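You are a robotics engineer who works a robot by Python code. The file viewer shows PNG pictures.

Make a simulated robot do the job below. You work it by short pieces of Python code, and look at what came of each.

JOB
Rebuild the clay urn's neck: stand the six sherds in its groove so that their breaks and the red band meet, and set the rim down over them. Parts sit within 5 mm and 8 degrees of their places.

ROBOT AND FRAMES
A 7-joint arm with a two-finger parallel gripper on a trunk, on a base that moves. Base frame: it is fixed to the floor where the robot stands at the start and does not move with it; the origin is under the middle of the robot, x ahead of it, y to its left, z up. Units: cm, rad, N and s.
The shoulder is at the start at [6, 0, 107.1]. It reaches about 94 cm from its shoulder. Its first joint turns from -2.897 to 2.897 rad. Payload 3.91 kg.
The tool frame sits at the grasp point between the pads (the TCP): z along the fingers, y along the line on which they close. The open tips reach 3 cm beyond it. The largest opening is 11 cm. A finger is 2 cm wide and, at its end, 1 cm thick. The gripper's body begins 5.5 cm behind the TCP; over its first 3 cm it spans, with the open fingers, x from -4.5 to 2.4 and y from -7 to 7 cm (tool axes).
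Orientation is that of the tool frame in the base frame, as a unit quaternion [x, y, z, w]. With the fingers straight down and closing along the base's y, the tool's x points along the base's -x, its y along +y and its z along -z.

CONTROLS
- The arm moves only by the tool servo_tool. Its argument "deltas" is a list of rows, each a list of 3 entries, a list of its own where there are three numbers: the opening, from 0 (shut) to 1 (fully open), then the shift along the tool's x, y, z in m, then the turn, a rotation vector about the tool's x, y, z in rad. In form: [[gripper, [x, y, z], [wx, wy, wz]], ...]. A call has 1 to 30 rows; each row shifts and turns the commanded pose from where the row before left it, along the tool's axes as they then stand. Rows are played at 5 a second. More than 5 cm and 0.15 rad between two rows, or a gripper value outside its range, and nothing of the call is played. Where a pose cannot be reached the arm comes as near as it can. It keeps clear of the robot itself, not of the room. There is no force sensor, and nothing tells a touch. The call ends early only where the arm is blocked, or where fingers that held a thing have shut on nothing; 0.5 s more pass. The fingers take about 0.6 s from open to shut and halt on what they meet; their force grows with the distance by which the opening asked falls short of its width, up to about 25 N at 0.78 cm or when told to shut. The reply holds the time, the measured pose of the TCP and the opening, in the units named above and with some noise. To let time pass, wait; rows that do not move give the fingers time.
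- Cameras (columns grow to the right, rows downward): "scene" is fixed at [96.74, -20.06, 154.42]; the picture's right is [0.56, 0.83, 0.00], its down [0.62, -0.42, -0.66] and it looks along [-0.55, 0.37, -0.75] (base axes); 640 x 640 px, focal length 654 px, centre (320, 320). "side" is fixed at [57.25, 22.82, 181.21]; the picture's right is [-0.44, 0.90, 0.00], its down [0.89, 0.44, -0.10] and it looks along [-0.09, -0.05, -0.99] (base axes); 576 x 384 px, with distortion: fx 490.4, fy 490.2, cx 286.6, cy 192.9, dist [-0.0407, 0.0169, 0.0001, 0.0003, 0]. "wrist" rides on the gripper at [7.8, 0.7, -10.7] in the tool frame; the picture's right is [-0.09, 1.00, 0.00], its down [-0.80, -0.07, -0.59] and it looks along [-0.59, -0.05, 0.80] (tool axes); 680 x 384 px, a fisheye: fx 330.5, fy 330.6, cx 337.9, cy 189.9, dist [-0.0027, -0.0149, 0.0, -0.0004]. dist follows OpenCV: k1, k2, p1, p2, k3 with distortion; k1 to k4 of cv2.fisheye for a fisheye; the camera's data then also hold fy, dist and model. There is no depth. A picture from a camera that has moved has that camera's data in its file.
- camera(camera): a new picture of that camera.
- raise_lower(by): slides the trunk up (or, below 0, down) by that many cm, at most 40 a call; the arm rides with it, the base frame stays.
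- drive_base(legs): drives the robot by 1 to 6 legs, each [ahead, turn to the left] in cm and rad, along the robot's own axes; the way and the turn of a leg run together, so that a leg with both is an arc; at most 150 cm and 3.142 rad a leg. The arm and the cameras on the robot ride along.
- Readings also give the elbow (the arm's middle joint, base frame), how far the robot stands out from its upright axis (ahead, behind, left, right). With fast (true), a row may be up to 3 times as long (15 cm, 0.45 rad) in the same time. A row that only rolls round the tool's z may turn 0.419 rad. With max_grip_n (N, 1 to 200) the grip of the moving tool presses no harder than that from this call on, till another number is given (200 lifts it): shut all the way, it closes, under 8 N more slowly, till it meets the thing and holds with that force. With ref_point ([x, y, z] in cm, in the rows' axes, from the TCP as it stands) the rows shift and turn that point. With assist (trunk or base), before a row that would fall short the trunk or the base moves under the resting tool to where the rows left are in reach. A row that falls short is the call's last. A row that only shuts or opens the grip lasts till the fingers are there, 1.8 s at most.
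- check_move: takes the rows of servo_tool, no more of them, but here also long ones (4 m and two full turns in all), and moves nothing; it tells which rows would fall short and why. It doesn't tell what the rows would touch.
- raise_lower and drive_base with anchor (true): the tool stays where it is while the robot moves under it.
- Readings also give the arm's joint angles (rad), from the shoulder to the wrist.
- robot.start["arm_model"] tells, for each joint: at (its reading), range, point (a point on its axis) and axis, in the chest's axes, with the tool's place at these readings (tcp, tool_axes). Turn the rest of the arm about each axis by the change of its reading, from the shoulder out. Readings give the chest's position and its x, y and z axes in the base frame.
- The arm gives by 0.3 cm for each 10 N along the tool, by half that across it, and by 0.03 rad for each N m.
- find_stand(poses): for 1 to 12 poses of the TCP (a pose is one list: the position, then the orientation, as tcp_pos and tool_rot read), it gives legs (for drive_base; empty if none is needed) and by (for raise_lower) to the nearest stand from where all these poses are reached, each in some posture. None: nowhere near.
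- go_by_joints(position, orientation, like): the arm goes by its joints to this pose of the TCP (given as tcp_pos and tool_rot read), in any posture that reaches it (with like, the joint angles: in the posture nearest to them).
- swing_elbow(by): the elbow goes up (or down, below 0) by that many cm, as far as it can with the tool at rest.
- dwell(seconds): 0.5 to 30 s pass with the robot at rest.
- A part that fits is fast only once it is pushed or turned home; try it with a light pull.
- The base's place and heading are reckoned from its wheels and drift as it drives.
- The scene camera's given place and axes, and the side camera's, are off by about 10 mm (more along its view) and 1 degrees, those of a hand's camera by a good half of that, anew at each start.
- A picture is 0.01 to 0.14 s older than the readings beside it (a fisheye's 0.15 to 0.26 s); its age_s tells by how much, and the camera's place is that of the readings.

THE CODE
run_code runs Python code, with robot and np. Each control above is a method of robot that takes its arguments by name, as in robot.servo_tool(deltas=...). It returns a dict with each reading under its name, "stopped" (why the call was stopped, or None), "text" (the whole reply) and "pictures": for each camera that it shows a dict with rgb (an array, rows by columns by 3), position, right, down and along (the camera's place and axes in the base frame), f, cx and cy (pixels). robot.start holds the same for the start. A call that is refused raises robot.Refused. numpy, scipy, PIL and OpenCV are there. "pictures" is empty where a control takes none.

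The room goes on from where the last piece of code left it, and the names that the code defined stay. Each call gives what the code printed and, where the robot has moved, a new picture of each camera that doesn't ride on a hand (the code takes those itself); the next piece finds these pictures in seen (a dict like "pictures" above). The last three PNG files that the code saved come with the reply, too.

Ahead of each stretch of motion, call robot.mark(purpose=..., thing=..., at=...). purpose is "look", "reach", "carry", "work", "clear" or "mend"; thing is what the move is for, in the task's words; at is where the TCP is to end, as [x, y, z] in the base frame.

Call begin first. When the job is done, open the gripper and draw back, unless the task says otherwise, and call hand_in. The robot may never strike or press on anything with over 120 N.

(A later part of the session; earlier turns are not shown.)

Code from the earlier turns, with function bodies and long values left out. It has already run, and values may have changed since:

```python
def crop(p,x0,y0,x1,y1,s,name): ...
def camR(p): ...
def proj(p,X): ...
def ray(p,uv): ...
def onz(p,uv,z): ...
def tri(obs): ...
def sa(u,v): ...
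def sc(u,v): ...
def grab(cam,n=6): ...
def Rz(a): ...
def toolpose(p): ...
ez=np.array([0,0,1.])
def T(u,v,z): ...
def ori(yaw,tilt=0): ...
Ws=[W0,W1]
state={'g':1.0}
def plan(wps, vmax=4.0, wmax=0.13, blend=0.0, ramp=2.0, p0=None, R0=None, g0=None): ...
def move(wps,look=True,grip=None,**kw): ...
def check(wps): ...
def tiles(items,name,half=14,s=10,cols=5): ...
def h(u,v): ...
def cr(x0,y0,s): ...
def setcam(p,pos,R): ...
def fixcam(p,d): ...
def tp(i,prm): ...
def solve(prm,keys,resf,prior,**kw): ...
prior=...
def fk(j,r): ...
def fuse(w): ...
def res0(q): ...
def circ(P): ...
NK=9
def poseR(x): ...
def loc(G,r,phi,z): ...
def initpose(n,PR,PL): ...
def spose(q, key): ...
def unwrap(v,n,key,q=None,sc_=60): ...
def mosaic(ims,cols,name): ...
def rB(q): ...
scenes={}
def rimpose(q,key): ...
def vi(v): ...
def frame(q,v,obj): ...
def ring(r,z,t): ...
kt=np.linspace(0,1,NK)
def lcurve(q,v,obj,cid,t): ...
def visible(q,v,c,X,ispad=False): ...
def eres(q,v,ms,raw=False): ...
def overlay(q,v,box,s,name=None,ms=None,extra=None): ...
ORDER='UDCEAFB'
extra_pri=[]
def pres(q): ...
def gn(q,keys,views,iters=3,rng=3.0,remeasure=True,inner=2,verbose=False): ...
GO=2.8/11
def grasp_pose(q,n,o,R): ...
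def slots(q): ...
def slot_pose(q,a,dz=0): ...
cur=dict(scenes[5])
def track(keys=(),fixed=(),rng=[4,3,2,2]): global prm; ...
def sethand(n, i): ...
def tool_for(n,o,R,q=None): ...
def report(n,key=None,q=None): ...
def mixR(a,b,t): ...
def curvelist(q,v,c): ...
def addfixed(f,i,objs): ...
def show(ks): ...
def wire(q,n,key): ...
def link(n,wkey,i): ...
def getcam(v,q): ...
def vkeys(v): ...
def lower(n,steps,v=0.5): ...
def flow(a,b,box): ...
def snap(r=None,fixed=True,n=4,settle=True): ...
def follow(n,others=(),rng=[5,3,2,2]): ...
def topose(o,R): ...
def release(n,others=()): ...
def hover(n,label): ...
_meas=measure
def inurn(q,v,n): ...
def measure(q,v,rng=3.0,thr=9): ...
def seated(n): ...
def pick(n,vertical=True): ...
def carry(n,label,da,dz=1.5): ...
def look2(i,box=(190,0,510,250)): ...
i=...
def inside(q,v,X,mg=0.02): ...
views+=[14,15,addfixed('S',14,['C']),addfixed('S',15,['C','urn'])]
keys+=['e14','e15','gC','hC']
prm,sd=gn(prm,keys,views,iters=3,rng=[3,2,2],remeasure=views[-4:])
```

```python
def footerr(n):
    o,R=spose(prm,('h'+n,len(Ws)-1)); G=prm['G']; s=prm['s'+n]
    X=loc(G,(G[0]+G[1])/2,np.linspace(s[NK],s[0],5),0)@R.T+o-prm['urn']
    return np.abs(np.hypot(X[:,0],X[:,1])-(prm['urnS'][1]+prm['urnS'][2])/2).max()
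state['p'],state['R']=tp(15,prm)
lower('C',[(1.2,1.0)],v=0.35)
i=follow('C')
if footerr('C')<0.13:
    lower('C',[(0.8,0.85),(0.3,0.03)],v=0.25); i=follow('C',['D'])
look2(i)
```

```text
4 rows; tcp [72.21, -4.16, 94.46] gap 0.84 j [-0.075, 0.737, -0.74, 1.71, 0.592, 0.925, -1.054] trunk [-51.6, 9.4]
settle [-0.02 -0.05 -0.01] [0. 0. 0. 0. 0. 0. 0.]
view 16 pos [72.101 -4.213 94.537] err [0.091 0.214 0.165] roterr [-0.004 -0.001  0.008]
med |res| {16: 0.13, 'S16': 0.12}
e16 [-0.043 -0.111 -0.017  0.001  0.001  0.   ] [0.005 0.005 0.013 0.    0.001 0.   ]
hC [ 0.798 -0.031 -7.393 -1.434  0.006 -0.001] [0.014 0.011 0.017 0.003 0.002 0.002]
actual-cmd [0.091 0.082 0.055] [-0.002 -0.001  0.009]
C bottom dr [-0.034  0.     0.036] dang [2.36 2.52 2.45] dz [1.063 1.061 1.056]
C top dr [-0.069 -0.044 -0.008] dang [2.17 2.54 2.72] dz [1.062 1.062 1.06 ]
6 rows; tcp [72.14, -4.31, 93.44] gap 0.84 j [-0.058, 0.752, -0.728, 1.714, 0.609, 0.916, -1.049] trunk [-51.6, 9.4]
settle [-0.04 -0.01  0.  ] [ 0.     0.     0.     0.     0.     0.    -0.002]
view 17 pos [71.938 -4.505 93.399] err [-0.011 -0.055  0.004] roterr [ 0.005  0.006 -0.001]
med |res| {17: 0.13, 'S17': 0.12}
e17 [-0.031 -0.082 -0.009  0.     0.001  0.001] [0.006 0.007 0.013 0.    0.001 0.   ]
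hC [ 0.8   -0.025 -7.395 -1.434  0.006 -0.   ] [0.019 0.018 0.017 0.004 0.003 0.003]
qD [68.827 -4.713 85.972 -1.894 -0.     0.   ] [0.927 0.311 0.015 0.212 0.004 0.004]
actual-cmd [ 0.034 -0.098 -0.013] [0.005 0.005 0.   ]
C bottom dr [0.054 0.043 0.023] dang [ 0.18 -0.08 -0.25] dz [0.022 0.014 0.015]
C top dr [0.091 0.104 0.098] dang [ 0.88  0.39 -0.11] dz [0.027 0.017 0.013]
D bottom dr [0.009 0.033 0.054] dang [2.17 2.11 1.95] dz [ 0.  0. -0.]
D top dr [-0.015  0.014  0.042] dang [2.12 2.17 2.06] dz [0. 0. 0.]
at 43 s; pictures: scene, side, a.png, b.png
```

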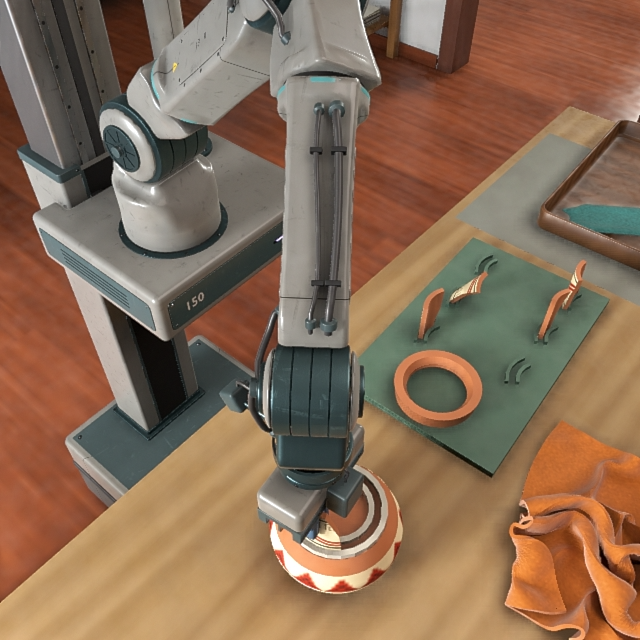

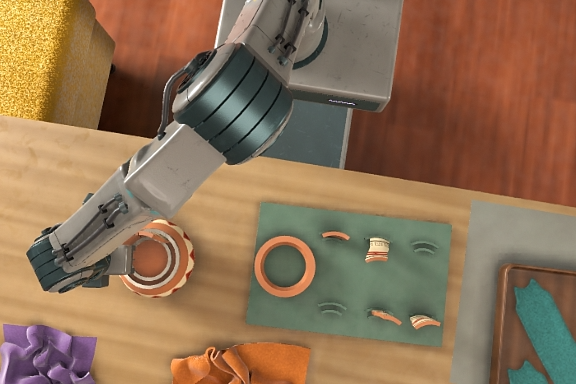

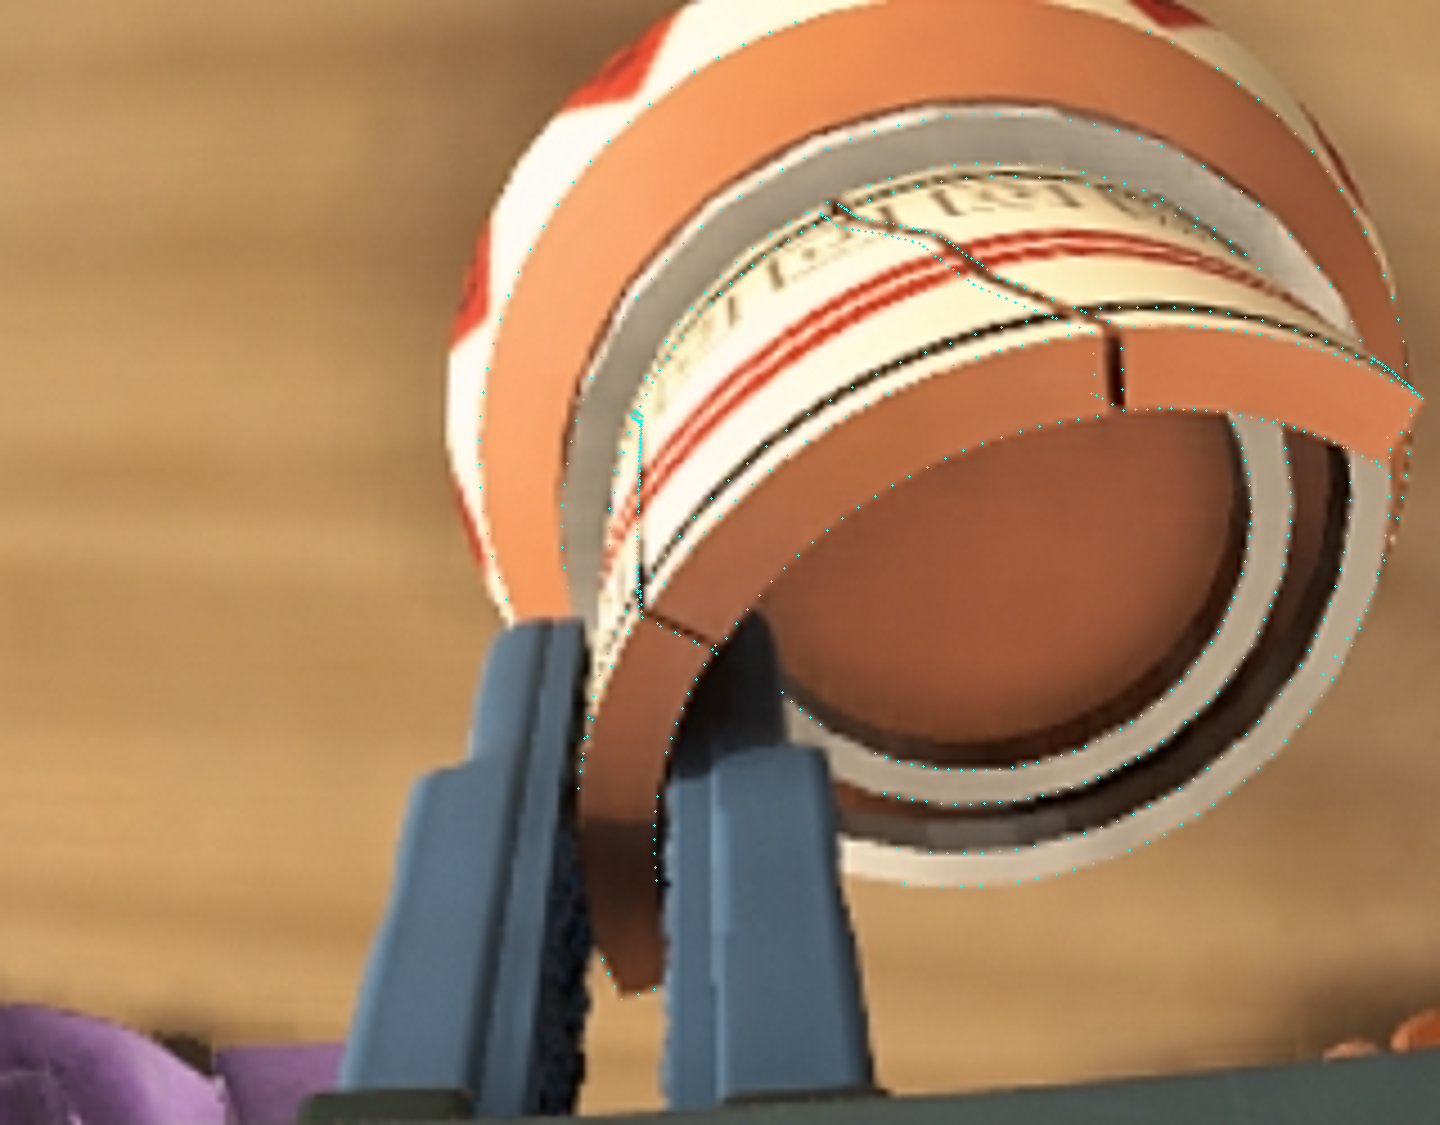

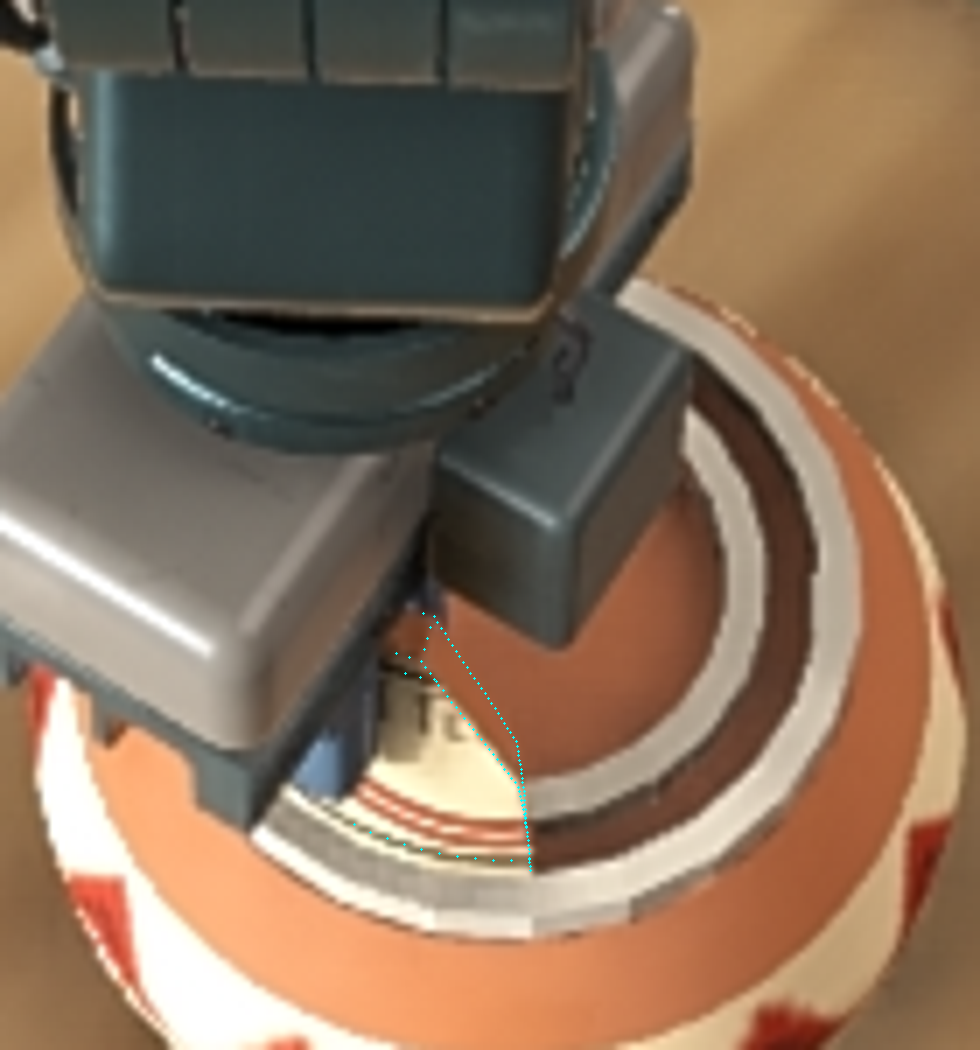

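```python
prm,_=gn(prm,['qD'],[12,'S13','D13',15],iters=1,remeasure=False,inner=4); report('D')
i=release('C'); iC=i
overlay(prm,i,(190,0,510,250),4.5,'a.png')
if np.abs(prm['qC'][4:]).max()<0.04:
    i=hover('E','third sherd'); overlay(prm,i,(0,0,680,260),2.5,'b.png')
    seated('C')
    views+=[iC,i,addfixed('S',i,['C','D','U','urn']),addfixed('D',i,['C','D','U','urn'])]; keys+=['e%d'%iC,'e%d'%i,'qC']
    prm,sd=gn(prm,keys,views,iters=2,rng=[3,2],remeasure=views[-4:])
    show(['urn','G','e%d'%i,'pE','sE','sC']); report('D'); report('C'); print(np.degrees(slots(prm)[1]))
    overlay(prm,'S%d'%i,(265,425,405,575),7,'c.png')
```

```text
med |res| {12: 0.16, 'S13': 0.12, 'D13': 0.11, 15: 0.13}
D bottom dr [0.024 0.044 0.06 ] dang [1.09 0.97 0.77] dz [0.011 0.011 0.01 ]
D top dr [-0.005  0.022  0.047] dang [1.09 1.09 0.94] dz [0.011 0.011 0.01 ]
settle [0. 0. 0.] [0. 0. 0. 0. 0. 0. 0.]
med |res| {18: 0.13, 'S18': 0.12}
e18 [-0.036 -0.137  0.006  0.001  0.001  0.   ] [0.006 0.005 0.013 0.    0.001 0.   ]
qC [72.679 -4.237 85.998 -1.009  0.     0.005] [0.036 0.023 0.029 0.005 0.004 0.006]
actual-cmd [ 0.01   0.014 -0.029] [ 0.     0.    -0.009]
C bottom dr [0.045 0.029 0.007] dang [-0.05 -0.24 -0.31] dz [0.037 0.026 0.019]
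C top dr [0.046 0.052 0.05 ] dang [0.5  0.28 0.04] dz [0.041 0.031 0.023]
every row is in reach
20 rows; tcp [60.25, 45.36, 90.67] gap 2.83 j [-1.117, 1.073, -1.052, 1.513, 0.983, 1.148, 1.576] trunk [-51.6, 9.4]
settle [-0.09  0.14 -0.01] [-0.002  0.     0.     0.     0.    -0.001  0.   ]
view 19 pos [60.04  45.476 90.708] err [-0.298  0.065 -0.184] roterr [-0.004 -0.005  0.003]
med |res| {19: 0.19}
e19 [ 0.039 -0.034 -0.064 -0.001  0.001  0.001] [0.009 0.013 0.021 0.001 0.001 0.001]
pE [60.45  44.611 78.995  3.486 -0.002  0.006] [0.017 0.031 0.016 0.005 0.004 0.002]
actual-cmd [-0.196  0.023 -0.333] [-0.005 -0.003  0.004]
med |res| {0: 0.14, 1: 0.16, 2: 0.12, 3: 0.15, 4: 0.13, 5: 0.12, 'S': 0.1, 'D': 0.12, 'S5': 0.15, 'D4': 0.09, 6: 0.12, 7: 0.14, 8: 0.16, 'S7': 0.11, 10: 0.16, 'S10': 0.1, 12: 0.16, 13: 0.12, 'S13': 0.11, 'D13': 0.1, 14: 0.12, 15: 0.13, 'S14': 0.09, 'S15': 0.11, 18: 0.13, 19: 0.14, 'S19': 0.12, 'D19': 0.1}
urn [70.245 -0.272 86.797] [0.031 0.03  0.055]
G [4.961 4.263 7.601 7.069 1.221] [0.006 0.006 0.018 0.018 0.017]
e19 [ 0.028 -0.018 -0.04  -0.001  0.001  0.   ] [0.031 0.035 0.032 0.001 0.001 0.001]
pE [60.45  44.633 78.997  3.481 -0.     0.003] [0.034 0.042 0.06  0.008 0.003 0.002]
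sE [ 17.5  16.3  15.3  11.4   7.6   6.7   6.    5.6   5.3 -17.5 -18.2 -18.9 -19.8 -21.  -24.7 -29.  -33.4 -38. ] 
sC [ 29.8  29.   28.5  27.5  26.4  22.6  18.4  14.    9.5 -29.8 -33.5 -36.9 -37.2 -37.7 -38.5 -38.9 -39.9 -40.8] 
D bottom dr [0.022 0.042 0.058] dang [1.05 0.94 0.75] dz [0.013 0.013 0.012]
D top dr [-0.007  0.019  0.043] dang [1.03 1.05 0.92] dz [0.013 0.013 0.012]
C bottom dr [0.045 0.046 0.038] dang [ 0.39  0.15 -0.06] dz [0.011 0.009 0.007]
C top dr [0.036 0.045 0.046] dang [0.55 0.37 0.17] dz [0.012 0.01  0.008]
0.689323146530745
at 50 s; pictures: scene, side, a.png, b.png, c.png
```

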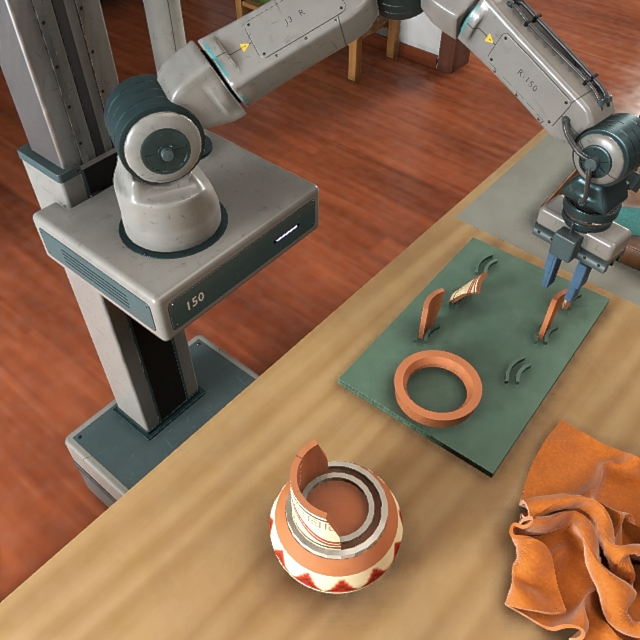

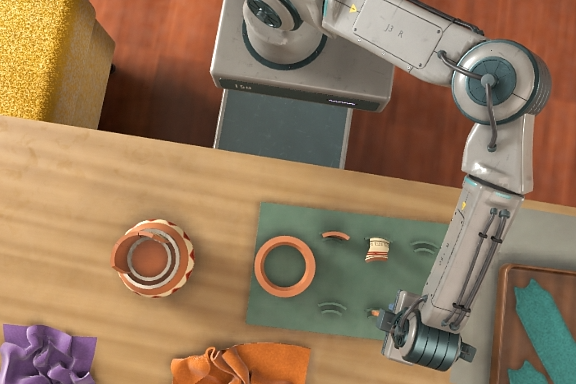

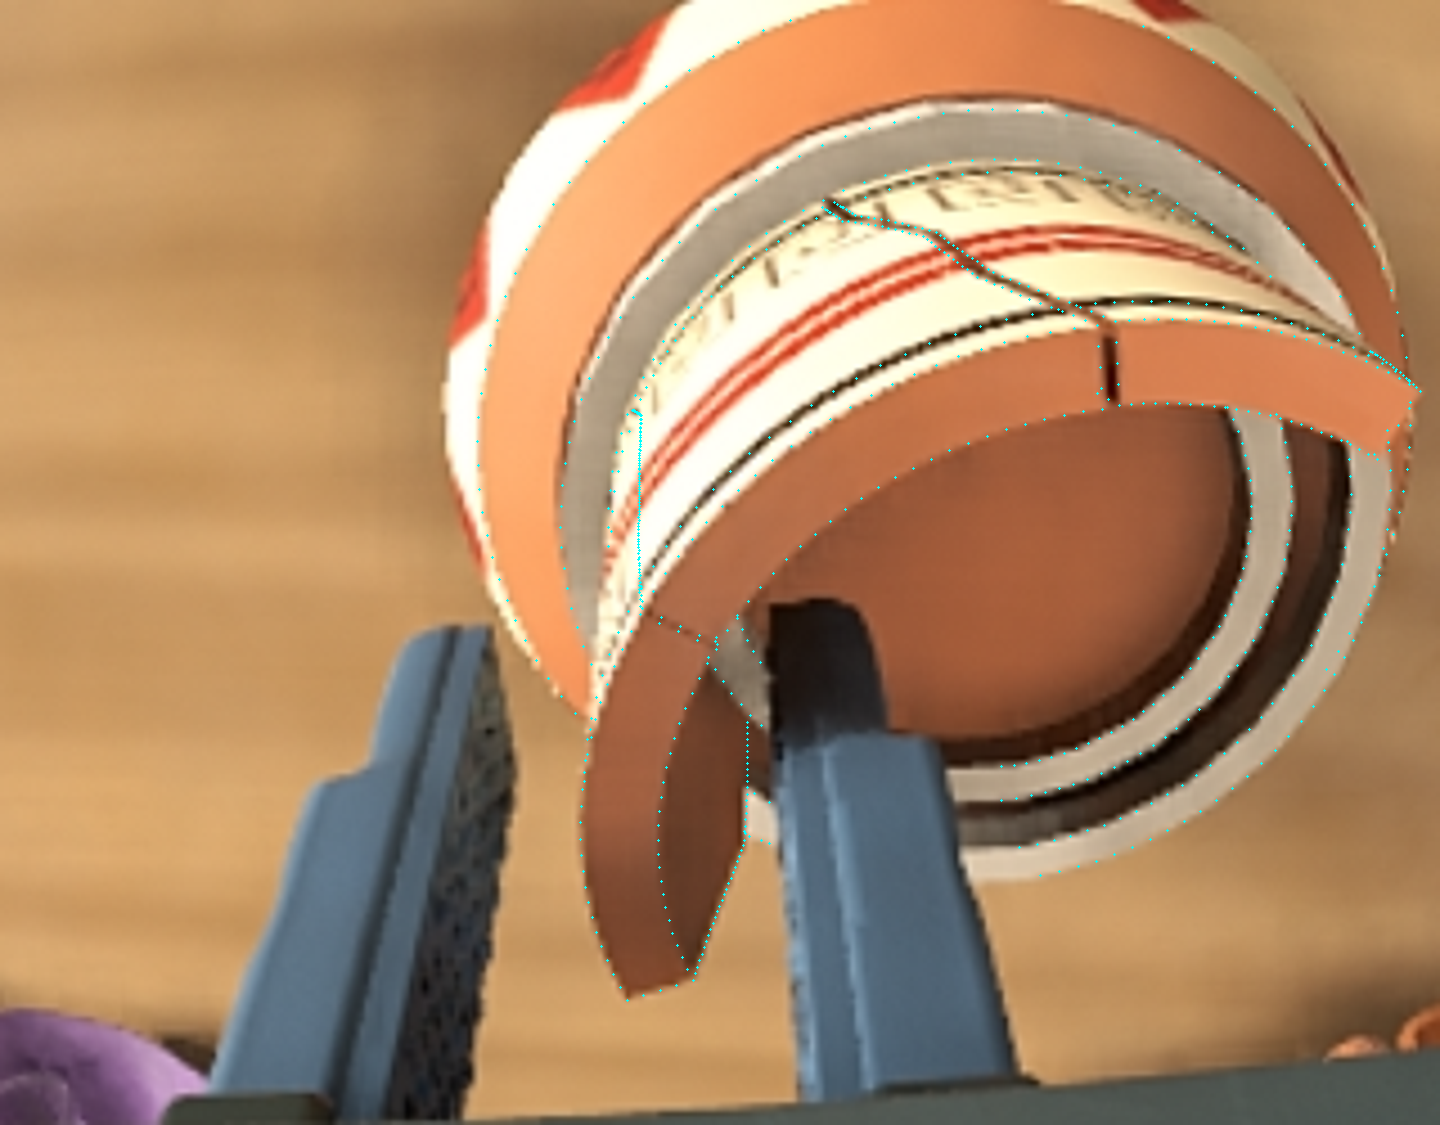

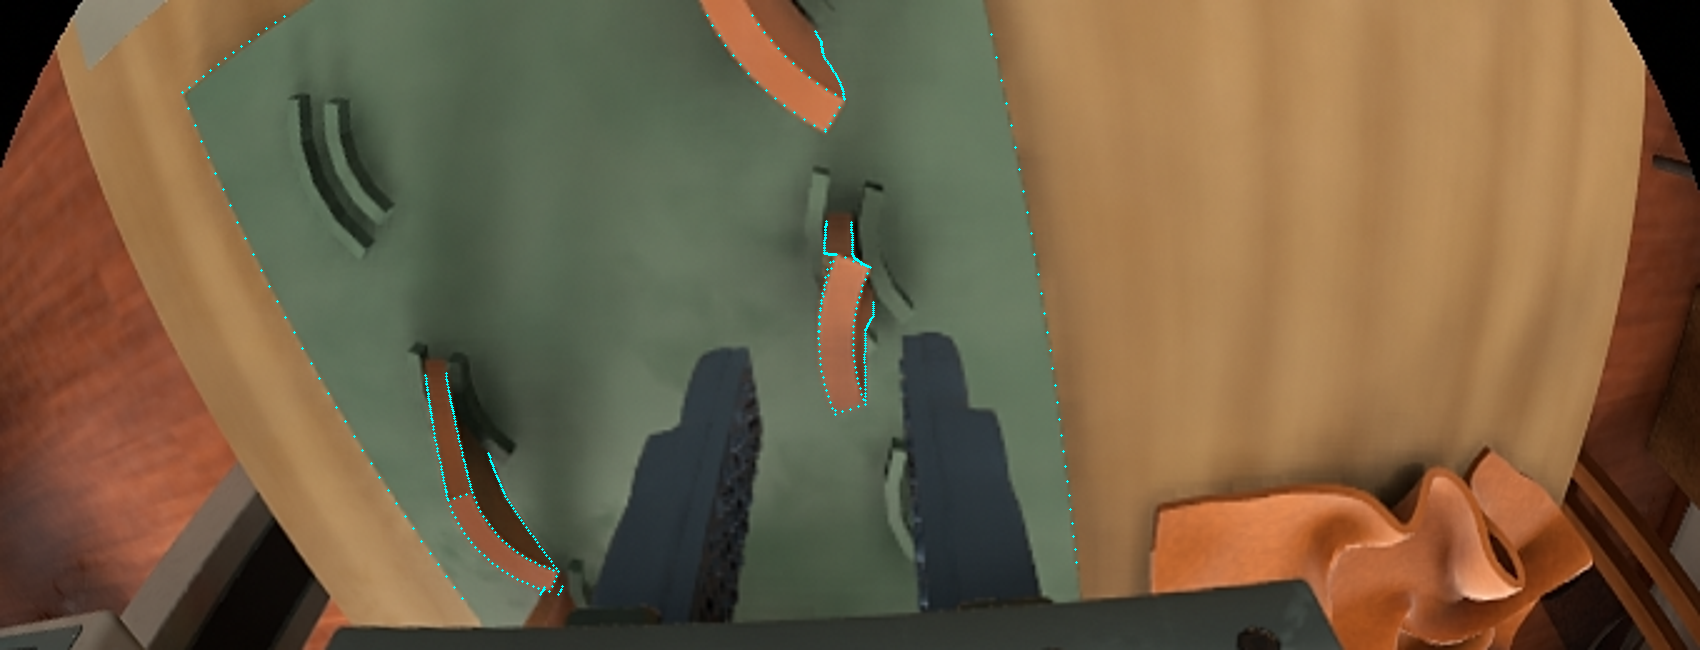

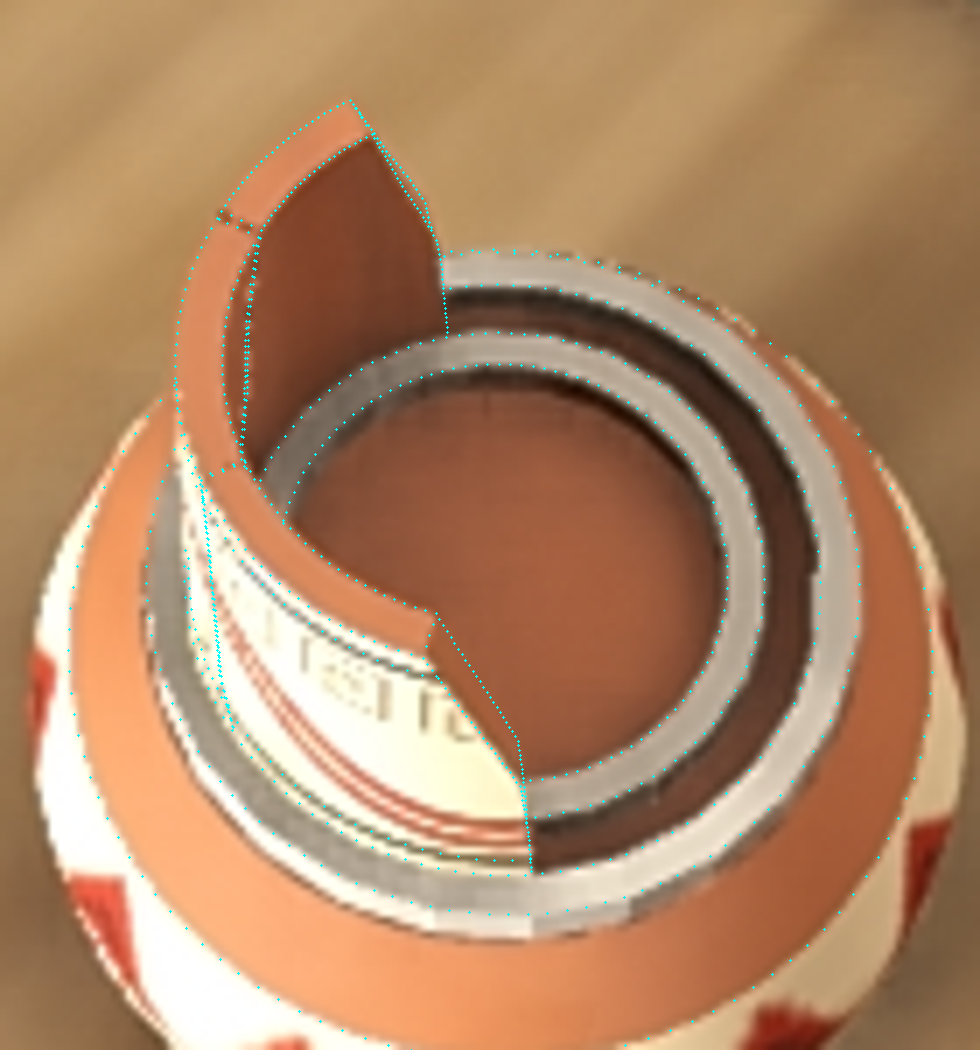

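```python
def refit(n,ig,ih):
    global prm,sd
    new=[ig,ih,addfixed('S',ig,[n]),addfixed('S',ih,[n,'urn'])]; views.extend(new); keys.extend(['e%d'%ig,'e%d'%ih,'g'+n,'h'+n])
    prm,sd=gn(prm,keys,views,iters=3,rng=[3,2,2],remeasure=new)
    show(['urn','G','e%d'%ig,'e%d'%ih,'g'+n,'h'+n,'s'+n]); report(n); print('gap',np.degrees(slots(prm)[1]))
    state['p'],state['R']=tp(ih,prm)
state['p'],state['R']=tp(19,prm)
ig=pick('E'); overlay(prm,ig,(250,50,430,250),4,'c.png')
if 0.7<Ws[ig]['g']<0.95:
    i=carry('E','third sherd',5.0); refit('E',ig,i); look2(i)
```

```text
None [60.23, 45.52, 86.31] 0.78 [-1.087, 1.122, -0.99, 1.518, 1.028, 1.077, 1.543]
hand init [ 0.821  0.035 -7.243 -1.398 -0.006 -0.003]
med |res| {20: 0.14}
e20 [ 0.086  0.069 -0.014 -0.     0.002  0.002] [0.007 0.011 0.024 0.001 0.001 0.001]
hE [ 0.87  -0.03  -7.243 -1.394 -0.002 -0.002] [0.053 0.019 0.047 0.013 0.003 0.006]
actual-cmd [ 0.015  0.074 -0.028] [ 0.004 -0.     0.003]
every row is in reach
30 rows; tcp [74.45, -1.24, 94.91] gap 0.77 j [-0.002, 0.721, -0.571, 1.62, 0.457, 0.939, -1.738] trunk [-51.6, 9.4]
settle [ 0.04 -0.01 -0.04] [0.    0.002 0.    0.    0.    0.    0.   ]
view 21 pos [74.403 -1.391 95.025] err [-0.191  0.101  0.3  ] roterr [-0.     0.001 -0.002]
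med |res| {21: 0.18, 'S21': 0.09}
e21 [ 0.129 -0.127  0.025  0.002  0.     0.001] [0.005 0.005 0.013 0.001 0.001 0.   ]
hE [ 0.868 -0.02  -7.244 -1.396 -0.001 -0.002] [0.017 0.012 0.019 0.005 0.002 0.002]
actual-cmd [-0.012  0.001  0.176] [ 0.002  0.001 -0.003]
E bottom dr [-0.038 -0.031 -0.02 ] dang [4.96 5.13 5.26] dz [1.674 1.676 1.679]
E top dr [-0.018 -0.015 -0.01 ] dang [4.77 4.89 5.  ] dz [1.674 1.675 1.677]
med |res| {0: 0.13, 1: 0.16, 2: 0.12, 3: 0.15, 4: 0.14, 5: 0.12, 'S': 0.1, 'D': 0.11, 'S5': 0.17, 'D4': 0.08, 6: 0.13, 7: 0.16, 8: 0.16, 'S7': 0.11, 10: 0.15, 'S10': 0.1, 12: 0.16, 13: 0.12, 'S13': 0.11, 'D13': 0.1, 14: 0.12, 15: 0.13, 'S14': 0.09, 'S15': 0.1, 18: 0.13, 19: 0.14, 'S19': 0.11, 'D19': 0.11, 20: 0.15, 21: 0.16, 'S20': 0.13, 'S21': 0.13}
urn [70.218 -0.249 86.809] [0.028 0.027 0.054]
G [4.96  4.263 7.596 7.063 1.219] [0.006 0.006 0.017 0.018 0.017]
e20 [ 0.06   0.044 -0.022 -0.     0.002  0.001] [0.028 0.031 0.031 0.001 0.001 0.001]
e21 [ 0.095 -0.095  0.026  0.002  0.     0.   ] [0.028 0.032 0.026 0.001 0.001 0.001]
gE [ 0.899 -0.062 -7.262 -1.413 -0.001 -0.006] [0.042 0.013 0.059 0.009 0.002 0.005]
hE [ 0.871 -0.03  -7.257 -1.406  0.    -0.003] [0.036 0.018 0.062 0.011 0.003 0.005]
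sE [ 17.4  16.3  15.3  11.5   7.7   6.8   6.1   5.7   5.5 -17.4 -18.1 -18.8 -19.7 -20.8 -24.7 -28.9 -33.3 -37.7] 
E bottom dr [-0.05  -0.026  0.001] dang [5.17 5.36 5.44] dz [1.639 1.641 1.645]
E top dr [-0.035 -0.015  0.009] dang [4.88 5.05 5.12] dz [1.638 1.639 1.642]
gap 0.7264911007340825
at 60 s; pictures: scene, side, c.png, a.png, b.png
```

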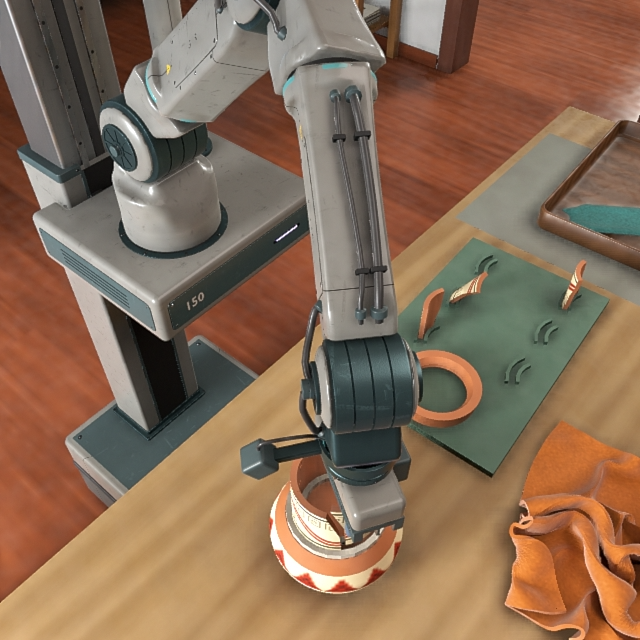

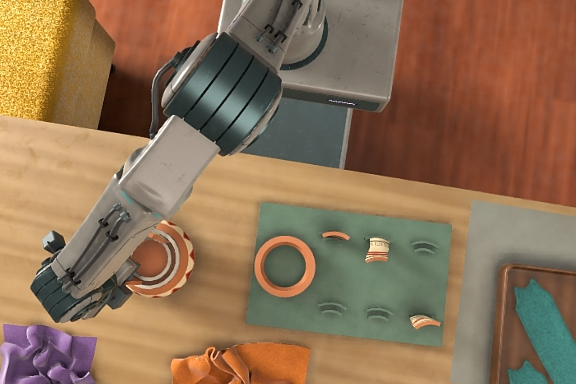

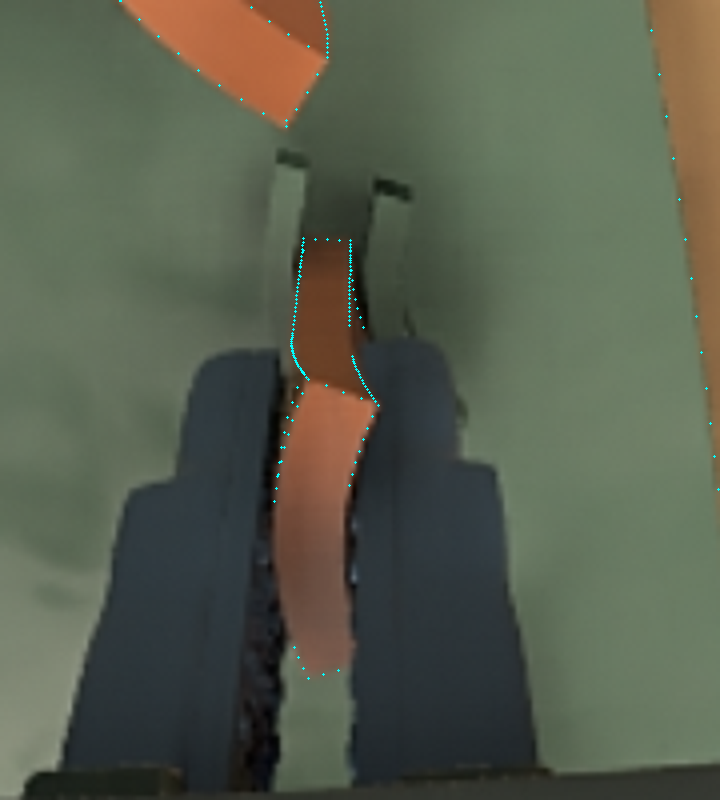

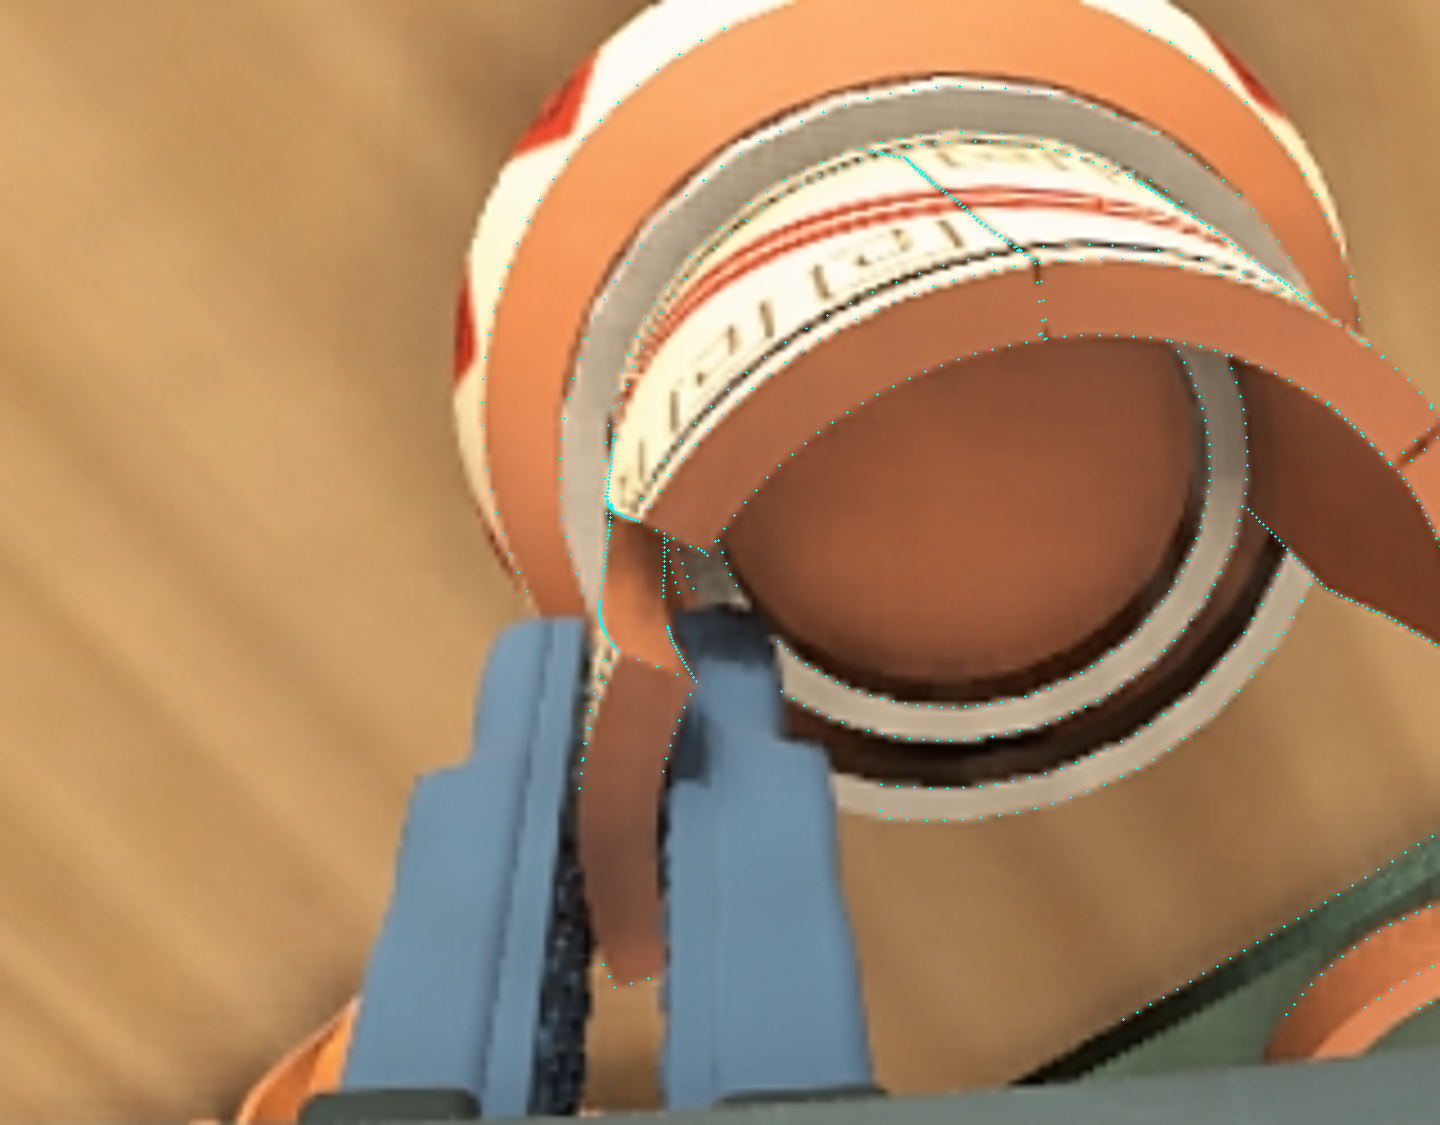

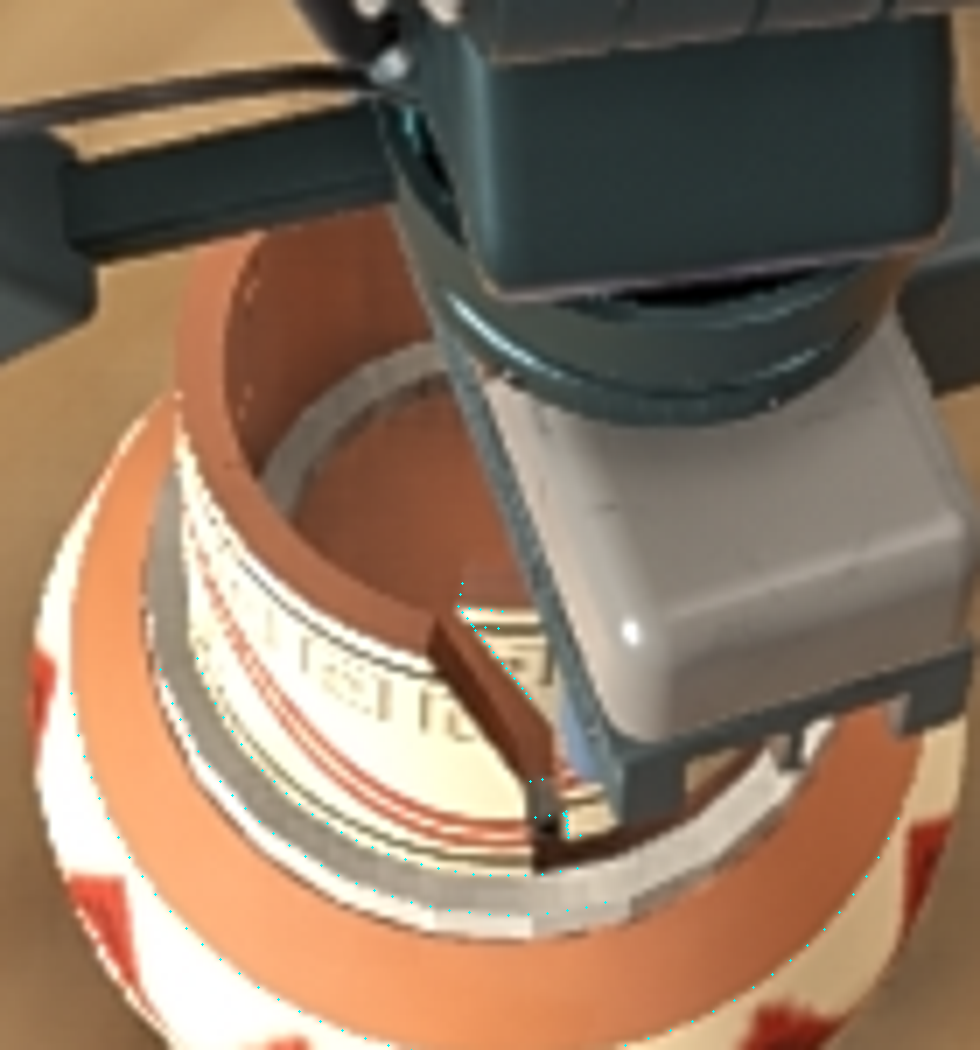

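```python
lower('E',[(1.5,1.0)],v=0.35)
i=follow('E')
if footerr('E')<0.13:
    lower('E',[(1.0,0.85),(-0.1,0.03)],v=0.25); i=follow('E')
look2(i)
```

```text
4 rows; tcp [74.42, -1.66, 94.16] gap 0.77 j [0.0, 0.731, -0.576, 1.628, 0.469, 0.922, -1.707] trunk [-51.6, 9.4]
settle [ 0.02 -0.01 -0.01] [0. 0. 0. 0. 0. 0. 0.]
view 22 pos [74.415 -1.706 94.331] err [-0.057  0.028  0.069] roterr [-0.001 -0.001  0.   ]
med |res| {22: 0.16, 'S22': 0.28}
e22 [ 0.029 -0.081 -0.012  0.001  0.001  0.001] [0.005 0.005 0.012 0.    0.001 0.   ]
hE [ 0.873 -0.031 -7.259 -1.406  0.001 -0.004] [0.021 0.013 0.019 0.005 0.002 0.003]
actual-cmd [-0.014 -0.086 -0.055] [-0.    -0.     0.002]
E bottom dr [ 0.032  0.004 -0.024] dang [0.47 0.45 0.52] dz [0.942 0.943 0.943]
E top dr [ 0.061  0.028 -0.008] dang [0.58 0.42 0.42] dz [0.941 0.942 0.943]
6 rows; tcp [74.4, -1.68, 93.4] gap 0.77 j [0.002, 0.745, -0.572, 1.637, 0.482, 0.902, -1.688] trunk [-51.6, 9.4]
settle [0.   0.   0.01] [ 0.     0.     0.    -0.002  0.     0.     0.   ]
view 23 pos [74.331 -1.792 93.408] err [-0.096  0.058  0.114] roterr [-0.004 -0.002  0.002]
med |res| {23: 0.17, 'S23': 0.64}
e23 [ 0.011 -0.082 -0.008  0.002  0.002 -0.   ] [0.005 0.005 0.013 0.    0.001 0.   ]
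hE [ 0.88  -0.032 -7.262 -1.406 -0.    -0.004] [0.022 0.021 0.019 0.005 0.003 0.003]
actual-cmd [-0.03   0.001  0.044] [-0.    -0.002  0.   ]
E bottom dr [-0.015 -0.016 -0.014] dang [-0.17 -0.07  0.03] dz [0.07  0.071 0.07 ]
E top dr [-0.025 -0.034 -0.035] dang [-0.44 -0.25 -0.03] dz [0.068 0.07  0.071]
at 64 s; pictures: scene, side, a.png, b.png
```

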